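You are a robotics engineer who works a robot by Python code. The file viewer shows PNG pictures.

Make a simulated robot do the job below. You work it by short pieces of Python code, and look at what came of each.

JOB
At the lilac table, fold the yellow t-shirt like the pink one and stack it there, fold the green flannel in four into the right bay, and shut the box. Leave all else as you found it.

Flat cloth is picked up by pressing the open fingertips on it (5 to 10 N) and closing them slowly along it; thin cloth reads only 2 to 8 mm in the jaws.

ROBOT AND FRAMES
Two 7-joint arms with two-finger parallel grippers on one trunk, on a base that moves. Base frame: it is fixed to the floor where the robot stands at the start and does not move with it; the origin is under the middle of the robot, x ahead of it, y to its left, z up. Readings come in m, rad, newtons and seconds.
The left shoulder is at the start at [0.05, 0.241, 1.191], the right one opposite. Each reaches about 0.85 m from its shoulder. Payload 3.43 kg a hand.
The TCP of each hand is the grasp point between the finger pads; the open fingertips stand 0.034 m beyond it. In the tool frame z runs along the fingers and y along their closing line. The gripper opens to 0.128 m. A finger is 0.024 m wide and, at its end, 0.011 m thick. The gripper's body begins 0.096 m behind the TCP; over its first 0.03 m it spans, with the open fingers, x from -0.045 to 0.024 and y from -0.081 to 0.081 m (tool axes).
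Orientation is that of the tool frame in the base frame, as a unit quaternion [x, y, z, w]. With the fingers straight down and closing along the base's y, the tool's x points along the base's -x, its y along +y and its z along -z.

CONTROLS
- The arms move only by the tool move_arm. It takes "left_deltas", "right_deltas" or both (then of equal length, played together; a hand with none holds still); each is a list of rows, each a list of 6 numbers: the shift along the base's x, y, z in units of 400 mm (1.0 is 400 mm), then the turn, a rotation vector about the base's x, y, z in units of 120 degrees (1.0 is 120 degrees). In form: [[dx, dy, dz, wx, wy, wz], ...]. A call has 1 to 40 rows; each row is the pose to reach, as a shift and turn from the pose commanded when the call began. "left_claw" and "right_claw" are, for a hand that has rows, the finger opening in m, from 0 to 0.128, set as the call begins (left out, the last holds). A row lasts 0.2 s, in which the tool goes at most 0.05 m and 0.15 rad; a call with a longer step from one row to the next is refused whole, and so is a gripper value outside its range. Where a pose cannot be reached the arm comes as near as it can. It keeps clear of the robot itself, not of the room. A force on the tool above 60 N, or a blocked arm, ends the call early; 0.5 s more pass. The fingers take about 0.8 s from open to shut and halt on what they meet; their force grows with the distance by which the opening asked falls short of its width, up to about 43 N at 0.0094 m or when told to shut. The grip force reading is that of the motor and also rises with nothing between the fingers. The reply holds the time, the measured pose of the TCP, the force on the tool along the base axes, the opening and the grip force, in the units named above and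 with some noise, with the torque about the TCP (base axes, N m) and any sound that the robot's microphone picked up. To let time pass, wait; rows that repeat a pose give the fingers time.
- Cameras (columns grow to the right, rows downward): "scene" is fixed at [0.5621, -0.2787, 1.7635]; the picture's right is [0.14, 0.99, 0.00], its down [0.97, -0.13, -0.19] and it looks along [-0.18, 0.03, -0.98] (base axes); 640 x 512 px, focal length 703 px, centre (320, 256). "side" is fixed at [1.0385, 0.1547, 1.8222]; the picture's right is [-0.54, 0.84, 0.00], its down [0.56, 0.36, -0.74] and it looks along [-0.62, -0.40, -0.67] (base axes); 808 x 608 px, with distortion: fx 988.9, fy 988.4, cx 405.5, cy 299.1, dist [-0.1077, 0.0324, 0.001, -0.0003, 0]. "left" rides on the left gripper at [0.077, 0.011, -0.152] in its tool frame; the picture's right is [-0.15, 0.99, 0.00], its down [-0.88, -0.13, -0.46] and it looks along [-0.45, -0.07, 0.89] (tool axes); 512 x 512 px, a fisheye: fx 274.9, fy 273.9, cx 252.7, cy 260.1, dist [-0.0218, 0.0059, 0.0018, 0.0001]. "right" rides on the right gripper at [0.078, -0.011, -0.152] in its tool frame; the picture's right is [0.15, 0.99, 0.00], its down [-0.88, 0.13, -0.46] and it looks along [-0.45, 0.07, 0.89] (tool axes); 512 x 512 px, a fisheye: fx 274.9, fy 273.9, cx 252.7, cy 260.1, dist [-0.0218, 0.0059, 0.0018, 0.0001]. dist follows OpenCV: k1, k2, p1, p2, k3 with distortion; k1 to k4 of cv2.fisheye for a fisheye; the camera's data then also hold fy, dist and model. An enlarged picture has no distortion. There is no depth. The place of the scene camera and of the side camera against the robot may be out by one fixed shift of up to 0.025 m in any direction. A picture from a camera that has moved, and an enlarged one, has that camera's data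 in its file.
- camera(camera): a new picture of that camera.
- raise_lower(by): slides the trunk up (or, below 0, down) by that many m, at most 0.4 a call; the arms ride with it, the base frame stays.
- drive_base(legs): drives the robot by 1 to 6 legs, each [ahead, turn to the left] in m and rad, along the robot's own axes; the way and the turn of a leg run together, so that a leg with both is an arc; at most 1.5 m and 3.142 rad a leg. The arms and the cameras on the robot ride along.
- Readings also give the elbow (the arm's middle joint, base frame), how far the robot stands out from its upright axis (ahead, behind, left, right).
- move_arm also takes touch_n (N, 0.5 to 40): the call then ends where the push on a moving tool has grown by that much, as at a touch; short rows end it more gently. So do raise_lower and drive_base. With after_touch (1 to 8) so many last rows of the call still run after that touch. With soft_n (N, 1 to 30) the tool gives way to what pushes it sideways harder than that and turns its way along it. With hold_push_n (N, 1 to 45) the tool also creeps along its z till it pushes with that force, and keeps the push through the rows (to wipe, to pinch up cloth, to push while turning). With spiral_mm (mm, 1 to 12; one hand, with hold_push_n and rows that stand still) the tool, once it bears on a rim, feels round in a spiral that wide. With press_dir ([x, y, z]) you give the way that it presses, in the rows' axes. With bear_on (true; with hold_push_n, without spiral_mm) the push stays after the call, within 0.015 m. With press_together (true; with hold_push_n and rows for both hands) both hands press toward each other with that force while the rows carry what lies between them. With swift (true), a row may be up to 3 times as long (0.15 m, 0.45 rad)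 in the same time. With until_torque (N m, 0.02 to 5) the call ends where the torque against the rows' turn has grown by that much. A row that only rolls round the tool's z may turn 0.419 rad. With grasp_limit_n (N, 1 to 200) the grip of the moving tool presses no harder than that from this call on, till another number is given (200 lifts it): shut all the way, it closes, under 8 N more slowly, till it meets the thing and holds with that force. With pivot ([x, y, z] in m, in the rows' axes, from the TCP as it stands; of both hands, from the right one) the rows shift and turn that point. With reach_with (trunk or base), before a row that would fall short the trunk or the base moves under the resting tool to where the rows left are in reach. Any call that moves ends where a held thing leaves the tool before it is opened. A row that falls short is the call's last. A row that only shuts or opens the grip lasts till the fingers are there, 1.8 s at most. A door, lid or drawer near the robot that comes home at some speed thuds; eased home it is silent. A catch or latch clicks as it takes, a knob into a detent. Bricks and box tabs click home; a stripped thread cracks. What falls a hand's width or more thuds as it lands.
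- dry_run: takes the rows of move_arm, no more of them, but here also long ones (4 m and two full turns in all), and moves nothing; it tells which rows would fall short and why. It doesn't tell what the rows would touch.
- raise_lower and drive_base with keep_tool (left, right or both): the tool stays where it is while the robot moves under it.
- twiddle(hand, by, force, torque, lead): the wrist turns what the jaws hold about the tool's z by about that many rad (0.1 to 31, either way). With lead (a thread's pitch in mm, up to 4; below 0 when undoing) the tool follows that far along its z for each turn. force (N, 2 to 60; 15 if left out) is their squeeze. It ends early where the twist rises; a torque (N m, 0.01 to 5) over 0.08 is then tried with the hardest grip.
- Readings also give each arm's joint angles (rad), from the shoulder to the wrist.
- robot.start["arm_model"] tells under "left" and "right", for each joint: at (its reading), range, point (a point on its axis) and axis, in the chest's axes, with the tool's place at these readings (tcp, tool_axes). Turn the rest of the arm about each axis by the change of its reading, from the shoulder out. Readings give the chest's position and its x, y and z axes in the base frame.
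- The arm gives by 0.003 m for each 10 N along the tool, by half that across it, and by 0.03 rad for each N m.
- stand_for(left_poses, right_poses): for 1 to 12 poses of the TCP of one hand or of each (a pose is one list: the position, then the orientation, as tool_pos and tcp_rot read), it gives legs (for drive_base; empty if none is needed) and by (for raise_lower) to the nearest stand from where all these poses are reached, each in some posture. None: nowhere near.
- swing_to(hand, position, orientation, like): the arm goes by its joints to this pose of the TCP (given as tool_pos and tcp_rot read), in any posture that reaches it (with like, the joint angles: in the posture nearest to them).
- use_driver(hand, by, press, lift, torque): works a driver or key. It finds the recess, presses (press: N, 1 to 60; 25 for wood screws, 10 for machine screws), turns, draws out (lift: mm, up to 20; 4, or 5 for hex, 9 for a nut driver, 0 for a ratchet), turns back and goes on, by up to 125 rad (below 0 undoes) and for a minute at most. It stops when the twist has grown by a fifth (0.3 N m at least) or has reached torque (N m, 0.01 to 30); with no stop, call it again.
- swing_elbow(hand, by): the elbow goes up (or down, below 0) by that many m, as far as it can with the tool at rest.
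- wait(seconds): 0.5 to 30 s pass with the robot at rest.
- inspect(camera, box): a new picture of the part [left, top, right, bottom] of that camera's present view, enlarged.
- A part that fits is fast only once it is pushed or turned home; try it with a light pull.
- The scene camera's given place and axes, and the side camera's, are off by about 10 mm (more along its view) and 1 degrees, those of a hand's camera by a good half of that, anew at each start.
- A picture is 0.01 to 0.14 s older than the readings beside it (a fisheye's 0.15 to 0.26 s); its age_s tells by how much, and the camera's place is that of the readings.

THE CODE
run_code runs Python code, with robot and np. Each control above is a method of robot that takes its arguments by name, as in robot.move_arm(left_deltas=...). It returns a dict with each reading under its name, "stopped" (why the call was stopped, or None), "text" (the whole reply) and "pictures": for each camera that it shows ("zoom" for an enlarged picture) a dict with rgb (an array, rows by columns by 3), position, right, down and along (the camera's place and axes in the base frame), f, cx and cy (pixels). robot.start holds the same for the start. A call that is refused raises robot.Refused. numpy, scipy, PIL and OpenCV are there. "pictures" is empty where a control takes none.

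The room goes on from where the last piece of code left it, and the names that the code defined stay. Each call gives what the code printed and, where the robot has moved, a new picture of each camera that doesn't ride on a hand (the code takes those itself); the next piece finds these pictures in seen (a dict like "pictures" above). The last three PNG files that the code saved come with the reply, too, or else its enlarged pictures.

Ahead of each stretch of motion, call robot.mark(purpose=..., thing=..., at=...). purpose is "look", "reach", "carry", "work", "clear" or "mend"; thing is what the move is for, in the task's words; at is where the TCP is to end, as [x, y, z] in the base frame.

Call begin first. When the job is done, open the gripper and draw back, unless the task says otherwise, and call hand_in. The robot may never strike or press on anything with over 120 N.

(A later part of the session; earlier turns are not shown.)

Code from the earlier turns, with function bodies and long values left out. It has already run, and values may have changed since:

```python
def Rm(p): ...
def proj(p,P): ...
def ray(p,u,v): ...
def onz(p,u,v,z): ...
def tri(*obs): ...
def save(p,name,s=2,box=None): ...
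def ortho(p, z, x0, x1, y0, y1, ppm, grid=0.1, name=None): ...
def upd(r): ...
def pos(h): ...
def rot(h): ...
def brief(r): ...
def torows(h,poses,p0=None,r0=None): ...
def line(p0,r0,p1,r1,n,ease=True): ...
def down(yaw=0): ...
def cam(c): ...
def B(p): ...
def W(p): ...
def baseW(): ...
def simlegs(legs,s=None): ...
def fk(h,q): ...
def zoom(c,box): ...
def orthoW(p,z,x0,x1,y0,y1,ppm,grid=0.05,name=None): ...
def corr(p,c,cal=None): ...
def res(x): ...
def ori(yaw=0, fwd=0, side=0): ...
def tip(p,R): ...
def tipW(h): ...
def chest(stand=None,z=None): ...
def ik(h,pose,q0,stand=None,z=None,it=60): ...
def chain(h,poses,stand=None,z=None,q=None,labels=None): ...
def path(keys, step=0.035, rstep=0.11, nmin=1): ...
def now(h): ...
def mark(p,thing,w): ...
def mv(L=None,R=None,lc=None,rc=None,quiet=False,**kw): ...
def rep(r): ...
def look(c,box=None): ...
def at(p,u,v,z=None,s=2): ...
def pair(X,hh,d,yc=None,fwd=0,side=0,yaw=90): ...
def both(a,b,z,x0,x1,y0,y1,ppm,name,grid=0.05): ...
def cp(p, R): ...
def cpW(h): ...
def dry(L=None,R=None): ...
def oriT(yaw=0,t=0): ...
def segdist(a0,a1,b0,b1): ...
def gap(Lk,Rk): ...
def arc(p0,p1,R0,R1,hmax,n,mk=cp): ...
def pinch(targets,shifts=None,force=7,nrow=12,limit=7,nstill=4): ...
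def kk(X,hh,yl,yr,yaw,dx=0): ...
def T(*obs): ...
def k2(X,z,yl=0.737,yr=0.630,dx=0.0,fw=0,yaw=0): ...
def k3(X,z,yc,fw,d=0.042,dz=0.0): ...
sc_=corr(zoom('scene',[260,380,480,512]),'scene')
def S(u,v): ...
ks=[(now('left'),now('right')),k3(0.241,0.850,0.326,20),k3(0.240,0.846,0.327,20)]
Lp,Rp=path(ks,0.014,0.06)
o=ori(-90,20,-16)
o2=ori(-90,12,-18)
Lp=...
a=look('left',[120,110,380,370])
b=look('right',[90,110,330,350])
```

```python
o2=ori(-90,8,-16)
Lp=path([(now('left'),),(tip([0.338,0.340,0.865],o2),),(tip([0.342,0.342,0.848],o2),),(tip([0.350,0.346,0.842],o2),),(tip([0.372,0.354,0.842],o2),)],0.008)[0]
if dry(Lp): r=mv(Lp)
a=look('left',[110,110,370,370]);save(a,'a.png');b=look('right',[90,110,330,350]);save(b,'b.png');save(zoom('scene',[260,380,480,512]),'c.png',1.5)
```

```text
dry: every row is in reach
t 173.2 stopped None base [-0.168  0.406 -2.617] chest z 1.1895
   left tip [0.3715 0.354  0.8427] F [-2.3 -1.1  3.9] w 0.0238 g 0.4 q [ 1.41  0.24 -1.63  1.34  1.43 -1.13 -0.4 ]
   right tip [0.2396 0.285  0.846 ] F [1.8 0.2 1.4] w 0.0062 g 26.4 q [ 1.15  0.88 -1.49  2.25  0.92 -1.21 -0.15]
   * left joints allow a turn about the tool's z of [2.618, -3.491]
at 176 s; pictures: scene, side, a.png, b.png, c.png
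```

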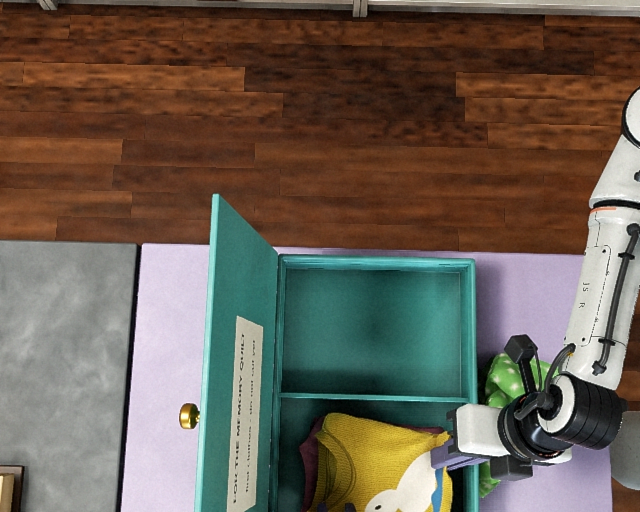

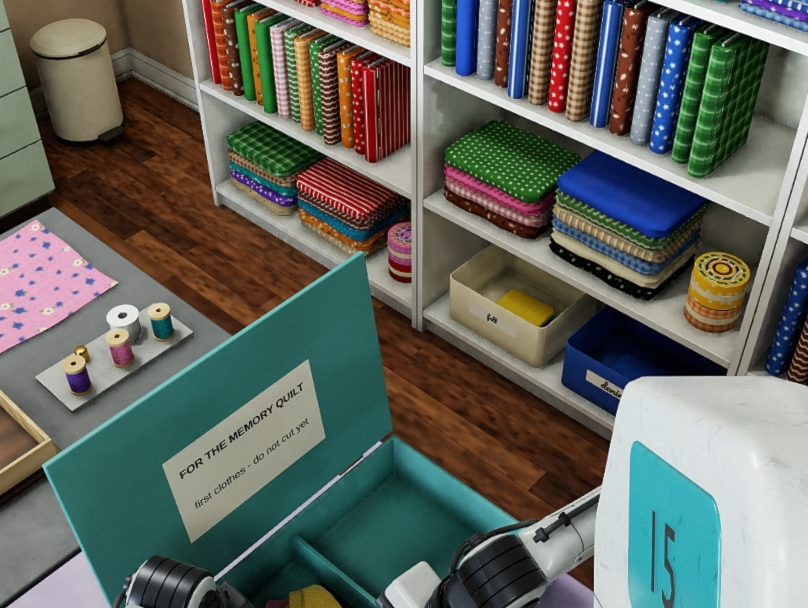

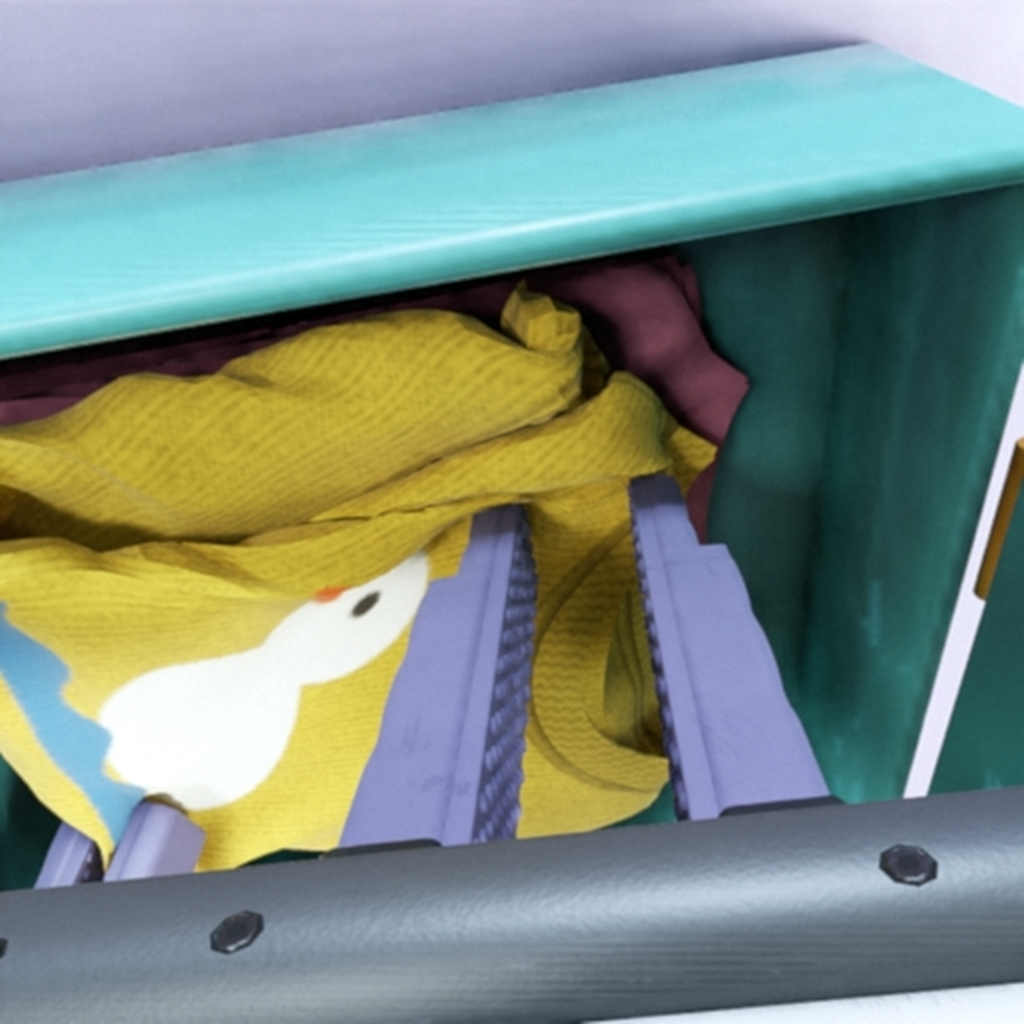

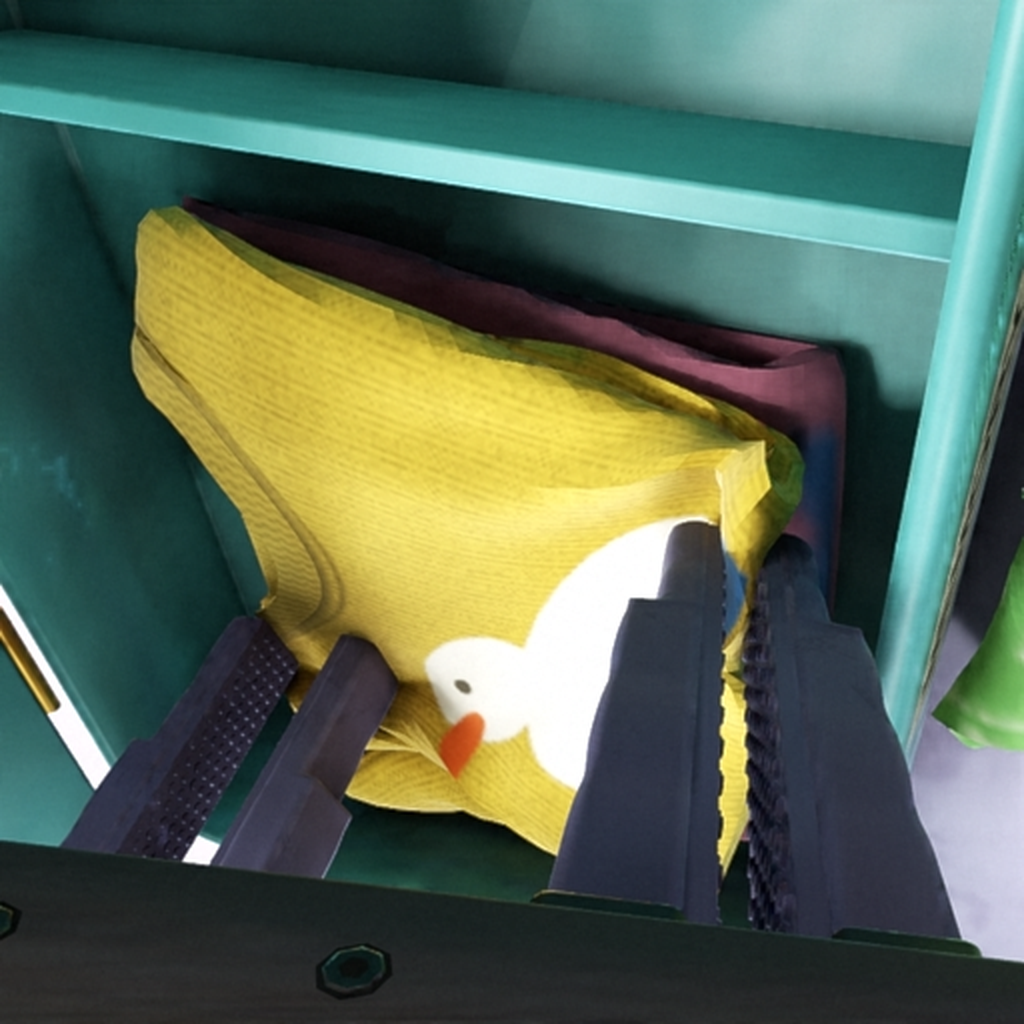

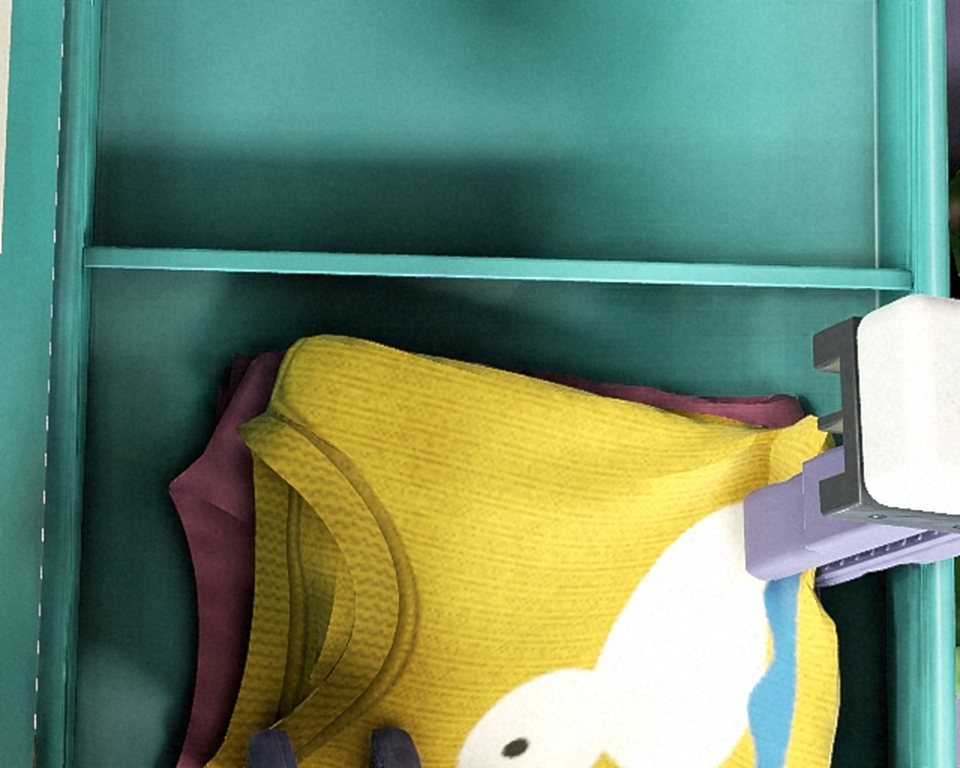

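```python
mark('clear','yellow t-shirt',[0.2,0.24,1.0])
o=ori(90,20,16);o2=ori(-90,8,-16)
ks=[(now('left'),now('right')),(now('left'),tip([0.239,0.285,0.847],o)),(now('left'),tip([0.238,0.285,0.850],o)),(tip([0.371,0.354,0.85],o2),tip([0.233,0.28,0.868],o)),(tip([0.368,0.358,0.875],o2),tip([0.229,0.275,0.895],o)),(tip([0.34,0.39,0.94],ori(-88,6,-14)),tip([0.215,0.25,0.945],ori(88,12,14))),(tip([0.30,0.41,0.97],ori(-85,4,-12)),tip([0.20,0.235,0.97],ori(85,6,12)))]
Lp,Rp=path(ks,0.03)
if dry(Lp,Rp): r=mv(Lp,Rp,rc=0.024)
a=look('left',[130,130,390,390]);save(a,'a.png');b=look('right',[60,130,320,390]);save(b,'b.png');sc_=corr(zoom('scene',[260,380,480,512]),'scene')
both(a,b,0.845,0.18,0.47,0.19,0.45,2600,'c.png',0.02)
```

```text
dry: every row is in reach
t 179.8 stopped None base [-0.168  0.406 -2.617] chest z 1.1883
   left tip [0.301  0.4101 0.9698] F [2.  1.1 1.8] w 0.0238 g 0.0 q [ 1.66  0.45 -1.55  1.7   1.64 -1.4  -0.17]
   right tip [0.2    0.2342 0.9698] F [ 0.  -0.2 -0.1] w 0.0242 g 0.1 q [ 1.46  0.98 -1.29  2.22  1.63 -1.52 -0.29]
   * left joints allow a turn about the tool's z of [2.793, -3.142]
   * right joints allow a turn about the tool's z of [3.142, -2.618]
at 180 s; pictures: scene, side, a.png, b.png, c.png
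```

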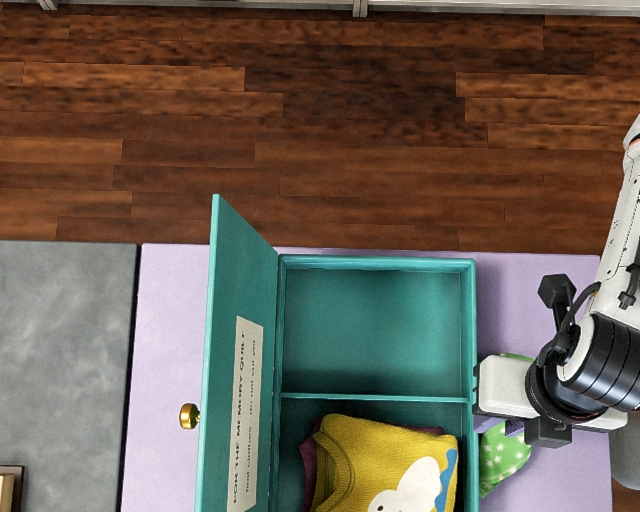

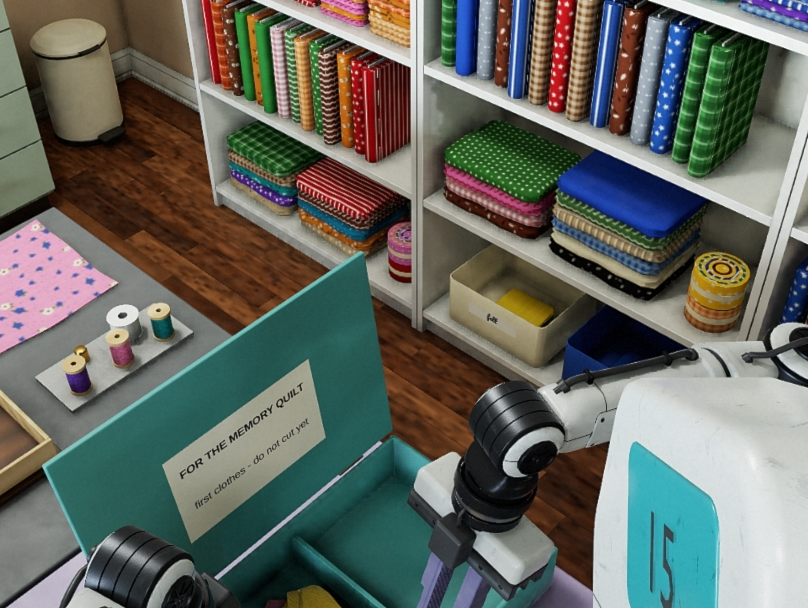

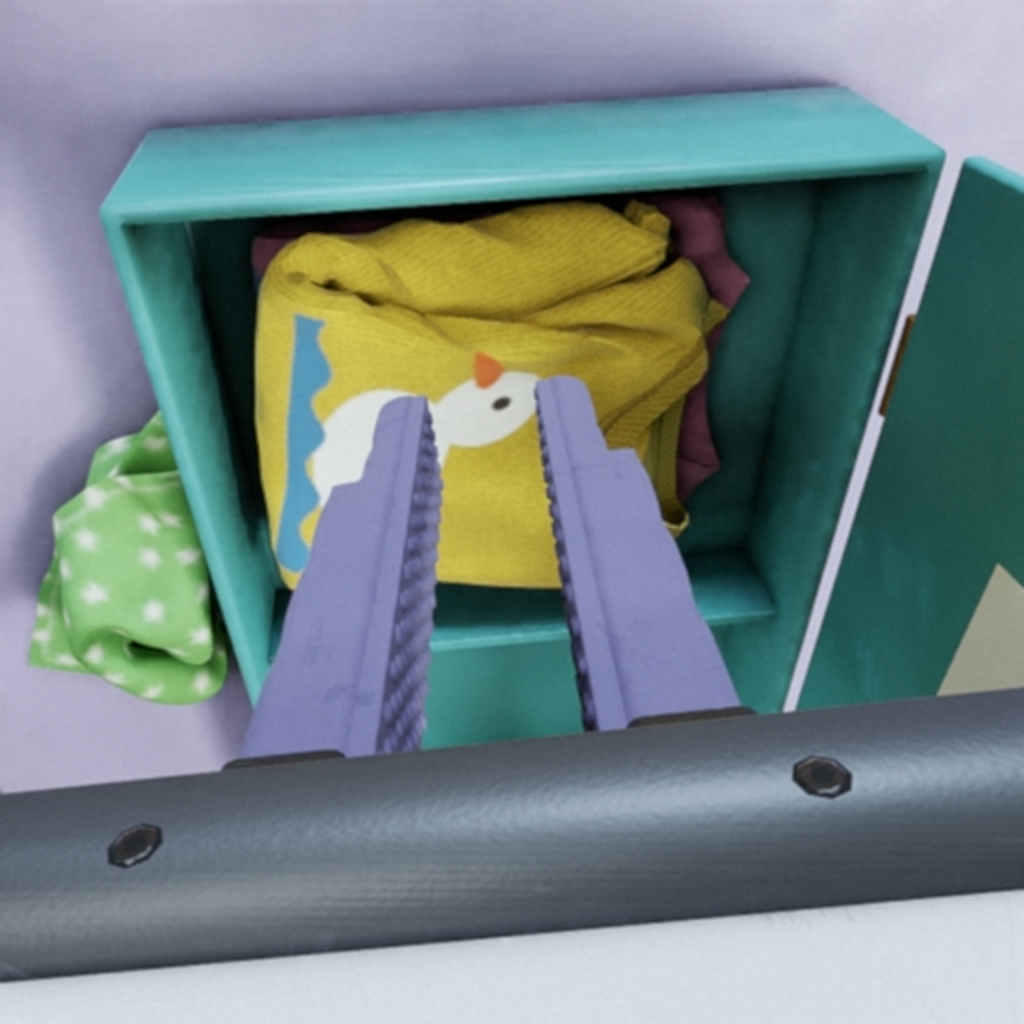

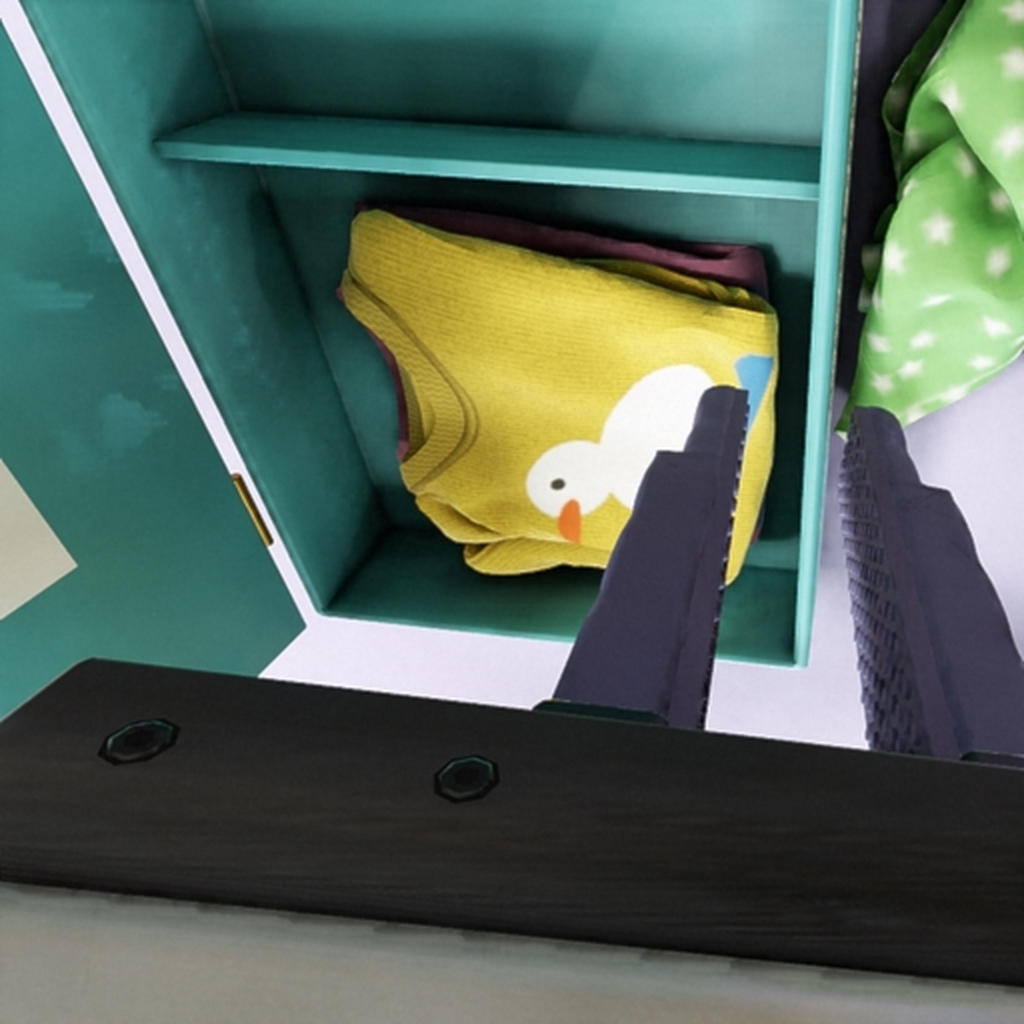

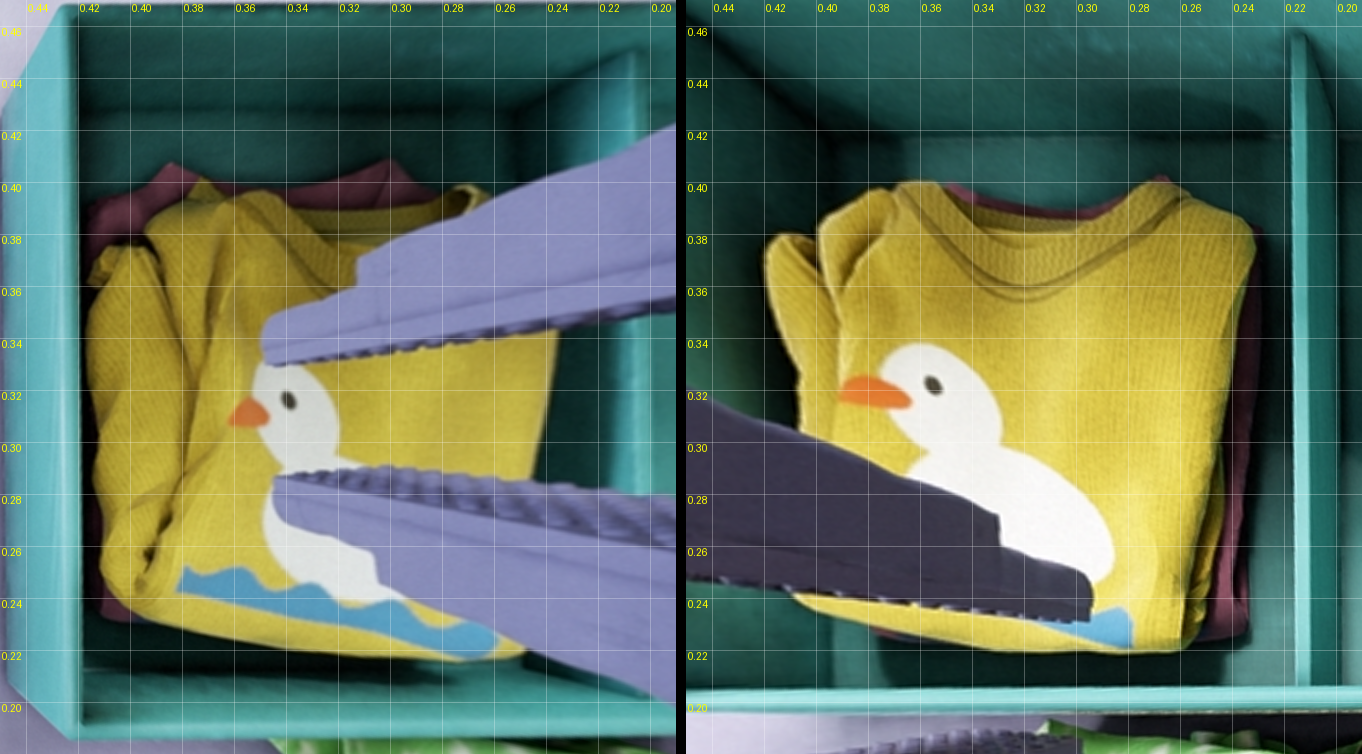

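```python
import inspect as _i
pS=look('scene'); pL=look('left'); pR=look('right')
save(pS,'s.png'); save(pL,'l.png'); save(pR,'r.png')
print(tipW('left'),tipW('right'),baseW())
```

```text
[0.301  0.4101 0.9698] [0.2    0.2342 0.9698] [-0.1676  0.4062 -2.6167]
at 180 s; pictures: s.png, l.png, r.png
```

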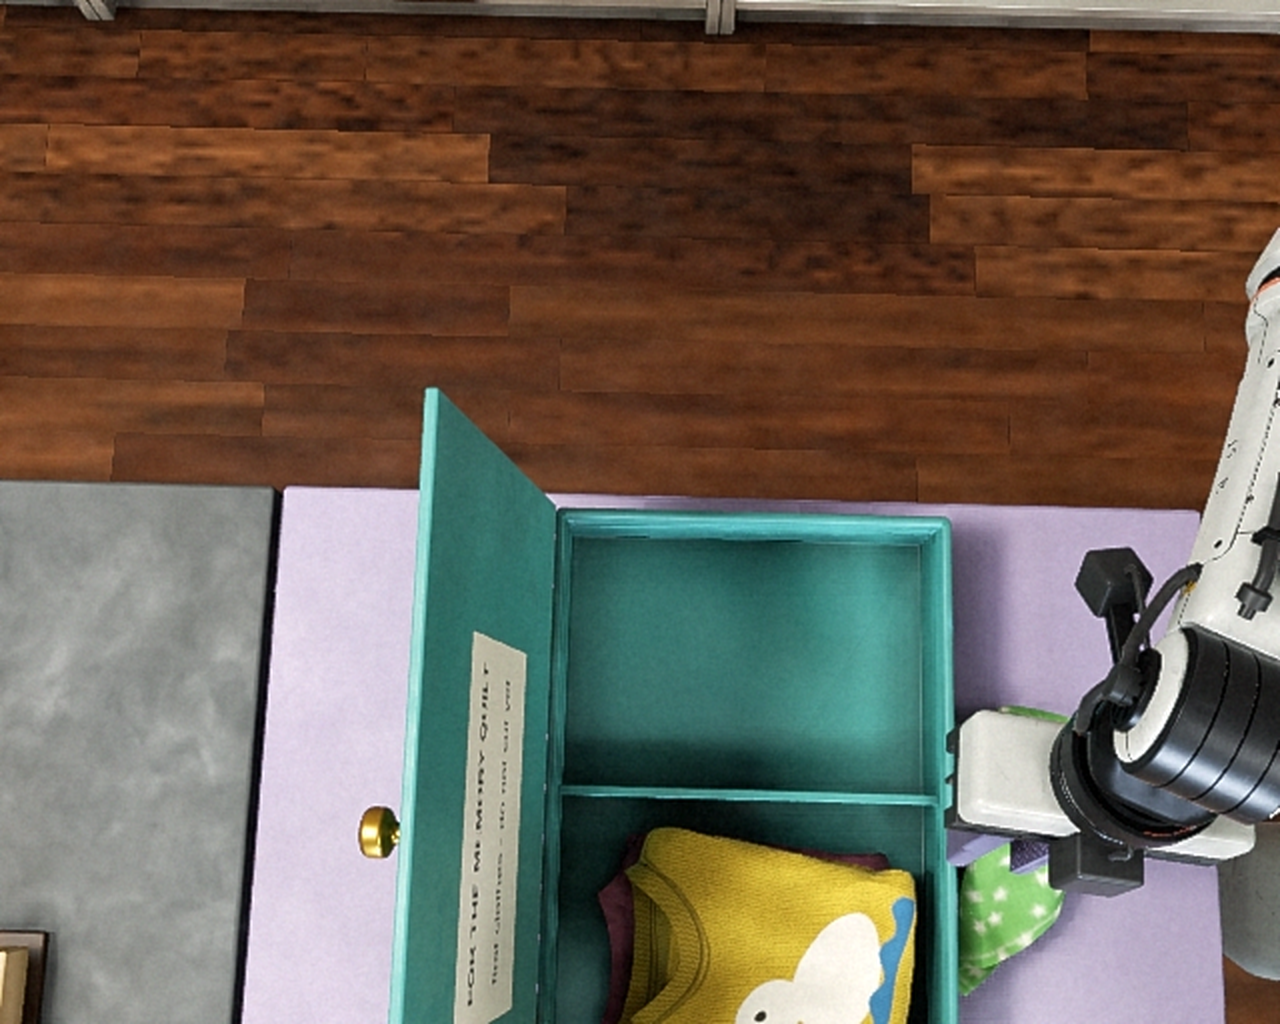

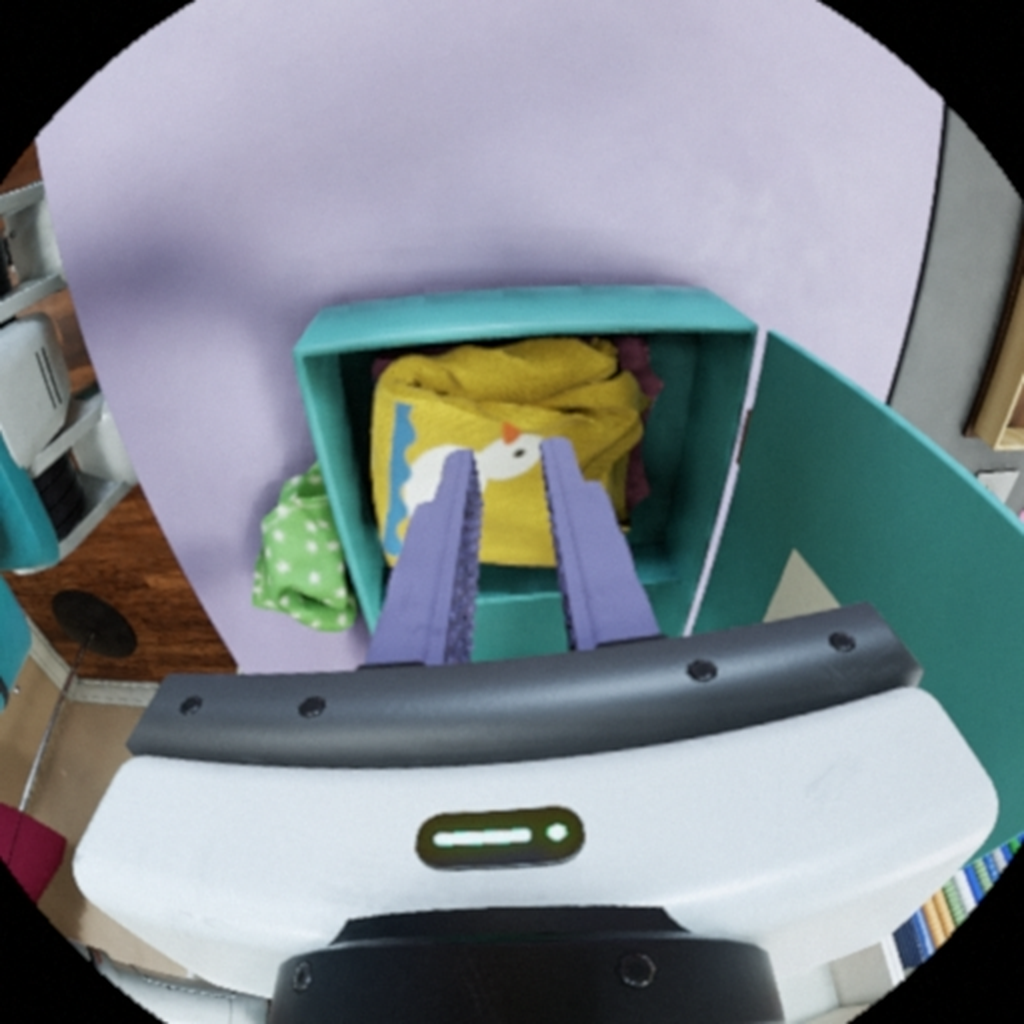

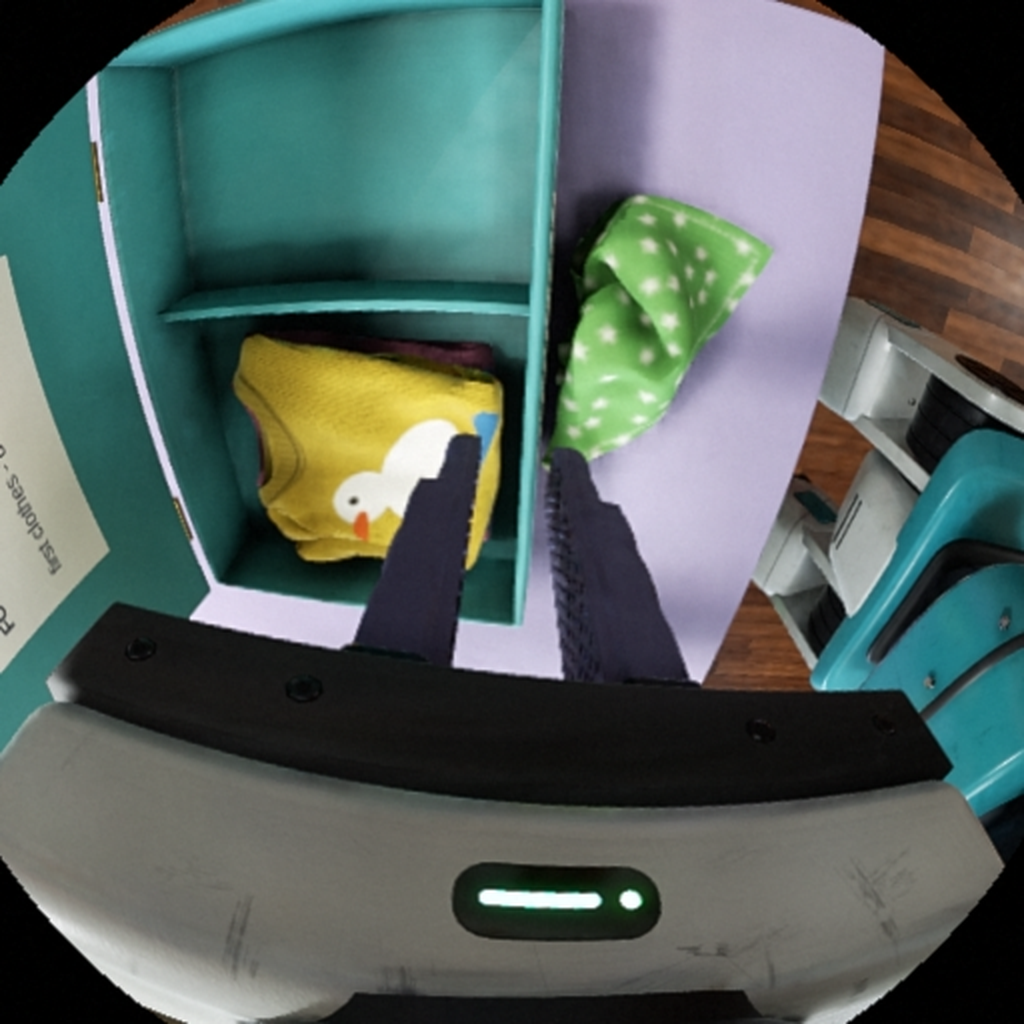

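```python
zR=look('right',[255,85,405,245]); zL=look('left',[105,215,215,330])
print(zR['rgb'].shape, zL['rgb'].shape)
save(zR,'zr.png',s=2); save(zL,'zl.png',s=2)
zS=look('side'); save(zS,'side.png',s=1)
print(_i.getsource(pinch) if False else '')
```

```text
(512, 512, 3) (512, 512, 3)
at 180 s; pictures: zr.png, zl.png, side.png
```

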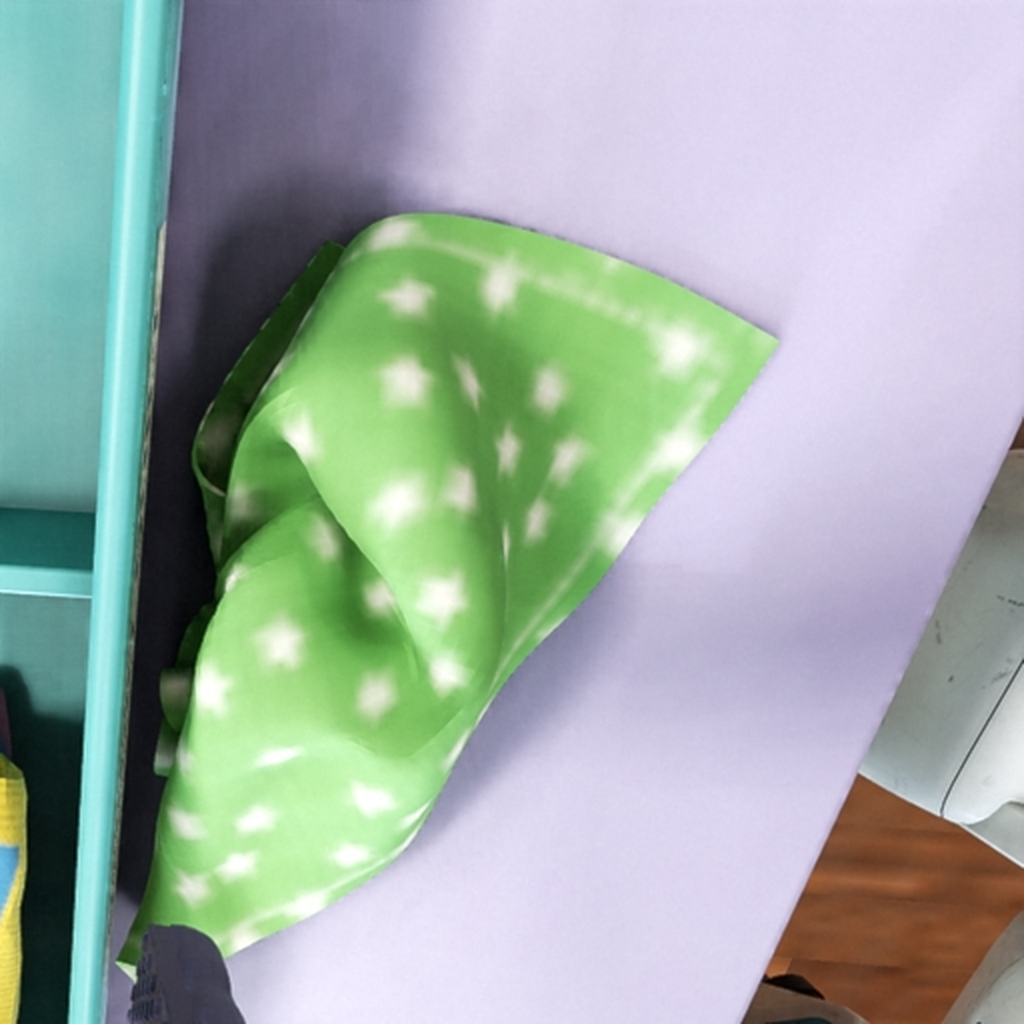

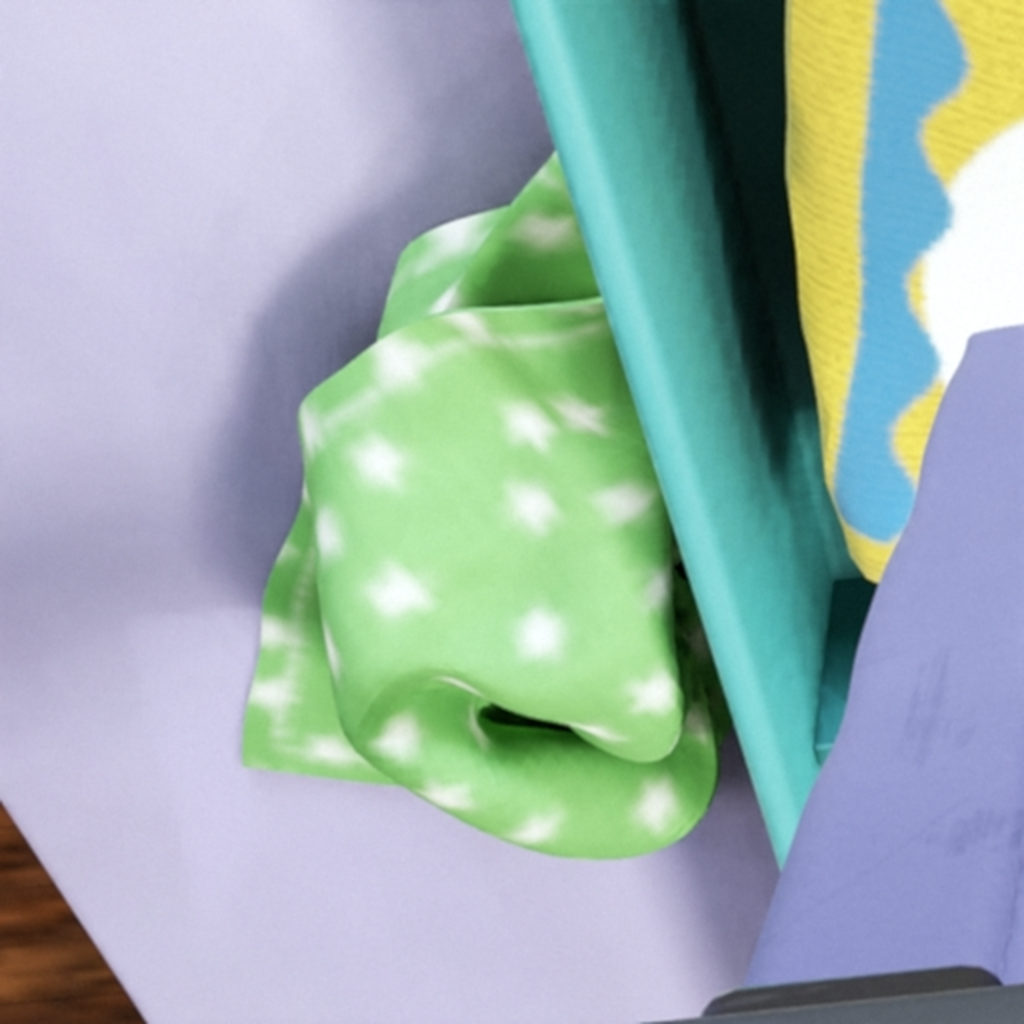

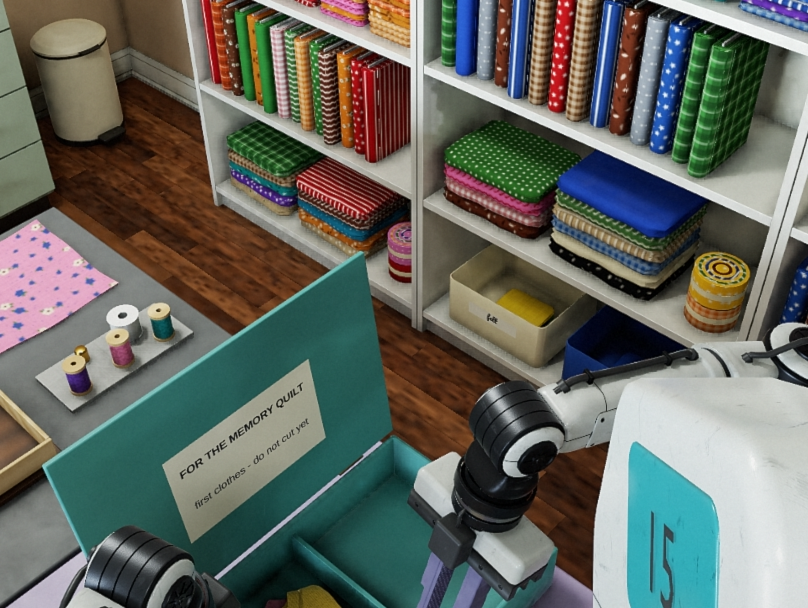

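```python
import scipy.interpolate as si
def dense(pts,n=400):
    pts=np.array(pts,float); d=np.r_[0,np.cumsum(np.linalg.norm(np.diff(pts,axis=0),axis=1))]
    t=np.linspace(0,d[-1],n); return np.c_[np.interp(t,d,pts[:,0]),np.interp(t,d,pts[:,1])]
def rayW(p,u,v):
    a=at(p,u,v,0.8); b=at(p,u,v,0.9); a=np.array(a); b=np.array(b); d=(a-b)/np.linalg.norm(a-b); return b,d
def tri2(p,uv,q,uv2):
    a,d=rayW(p,*uv); b,e=rayW(q,*uv2)
    M=np.array([d,-e]).T; s=np.linalg.lstsq(M,b-a,rcond=None)[0]
    P1=a+s[0]*d; P2=b+s[1]*e
    return (P1+P2)/2, np.linalg.norm(P1-P2)
eR=[(778,342),(715,440),(640,525),(590,595),(545,638),(500,690),(465,748),(435,800),(410,842),(360,885),(300,922),(235,956)]
eL=dense([(245,765),(248,700),(262,600),(280,555),(300,505),(303,470),(300,410),(312,390),(380,340),(440,313),(520,304),(600,298)])
prev=None;L=0
for uv in eR:
    res=[tri2(zR,uv,zL,tuple(w)) for w in eL]
    k=int(np.argmin([r[1] for r in res])); P=res[k][0]
    if prev is not None: L+=np.linalg.norm(P-prev)
    prev=P
    print(uv,eL[k].round(0),P.round(4),round(res[k][1],4),round(L,3))
for z in (0.8,0.82,0.84): print(z, at(zR,120,965,z), at(zR,135,980,z), at(zR,330,240,z), at(zL,555,150,z))
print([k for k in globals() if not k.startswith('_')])
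```

```text
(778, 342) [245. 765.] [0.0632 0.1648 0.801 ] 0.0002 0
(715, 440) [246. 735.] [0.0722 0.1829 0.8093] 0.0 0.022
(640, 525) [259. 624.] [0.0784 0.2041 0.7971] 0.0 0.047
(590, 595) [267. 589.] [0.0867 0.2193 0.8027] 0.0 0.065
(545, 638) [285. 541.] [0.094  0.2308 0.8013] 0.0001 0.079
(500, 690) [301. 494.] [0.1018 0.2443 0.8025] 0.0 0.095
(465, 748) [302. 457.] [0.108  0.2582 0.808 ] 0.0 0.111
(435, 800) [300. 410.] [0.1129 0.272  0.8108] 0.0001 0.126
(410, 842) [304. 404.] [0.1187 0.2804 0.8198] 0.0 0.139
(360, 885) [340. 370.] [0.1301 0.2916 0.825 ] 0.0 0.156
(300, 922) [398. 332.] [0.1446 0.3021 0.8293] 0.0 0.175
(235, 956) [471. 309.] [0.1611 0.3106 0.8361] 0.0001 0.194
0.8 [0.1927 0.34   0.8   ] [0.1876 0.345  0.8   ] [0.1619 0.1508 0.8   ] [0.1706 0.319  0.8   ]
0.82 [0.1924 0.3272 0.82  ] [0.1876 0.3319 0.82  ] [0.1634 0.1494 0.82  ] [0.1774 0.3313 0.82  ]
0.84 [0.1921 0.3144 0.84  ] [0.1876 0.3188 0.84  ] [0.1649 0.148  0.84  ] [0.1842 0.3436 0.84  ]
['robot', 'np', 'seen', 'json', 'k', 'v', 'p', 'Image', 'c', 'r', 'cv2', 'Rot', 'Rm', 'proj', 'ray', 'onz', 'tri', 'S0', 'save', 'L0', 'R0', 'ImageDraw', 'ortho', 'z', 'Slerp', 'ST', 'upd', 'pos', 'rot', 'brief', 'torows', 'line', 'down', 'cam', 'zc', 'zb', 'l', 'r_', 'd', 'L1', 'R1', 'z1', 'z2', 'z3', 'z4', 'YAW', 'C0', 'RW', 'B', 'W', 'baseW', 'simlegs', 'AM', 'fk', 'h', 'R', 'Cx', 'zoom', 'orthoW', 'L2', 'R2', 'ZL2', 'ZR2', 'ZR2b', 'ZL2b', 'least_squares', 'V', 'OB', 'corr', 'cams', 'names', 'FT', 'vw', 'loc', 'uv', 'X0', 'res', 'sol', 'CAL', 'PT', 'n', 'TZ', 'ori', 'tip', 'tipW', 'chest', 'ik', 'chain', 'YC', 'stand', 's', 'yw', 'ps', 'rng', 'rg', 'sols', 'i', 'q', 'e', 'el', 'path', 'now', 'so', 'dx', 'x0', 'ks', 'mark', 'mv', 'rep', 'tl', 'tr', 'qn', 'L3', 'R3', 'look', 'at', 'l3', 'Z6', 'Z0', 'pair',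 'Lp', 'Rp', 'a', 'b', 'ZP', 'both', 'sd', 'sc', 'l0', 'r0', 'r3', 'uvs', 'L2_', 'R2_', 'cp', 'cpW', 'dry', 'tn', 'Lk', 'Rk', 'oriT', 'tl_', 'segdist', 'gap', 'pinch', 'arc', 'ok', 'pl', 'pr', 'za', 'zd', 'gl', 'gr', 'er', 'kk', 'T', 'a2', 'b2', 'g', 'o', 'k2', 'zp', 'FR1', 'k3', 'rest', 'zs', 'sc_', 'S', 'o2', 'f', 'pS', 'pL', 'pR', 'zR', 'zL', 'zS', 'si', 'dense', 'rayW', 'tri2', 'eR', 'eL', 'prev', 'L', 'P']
at 180 s; pictures: none, as the robot has not moved
```

```python
zs=look('scene',[455,410,555,510]); save(zs,'zs.png',s=2)
zr2=look('right',[258,195,318,255]); save(zr2,'zr2.png',s=2)
print(W(zs['position']), W(zr2['position']), W(zL['position']))
```

```text
[0.3908 0.2194 1.7791] [0.1873 0.1276 1.1326] [0.2864 0.528  1.1407]
at 180 s; pictures: zs.png, zr2.png
```

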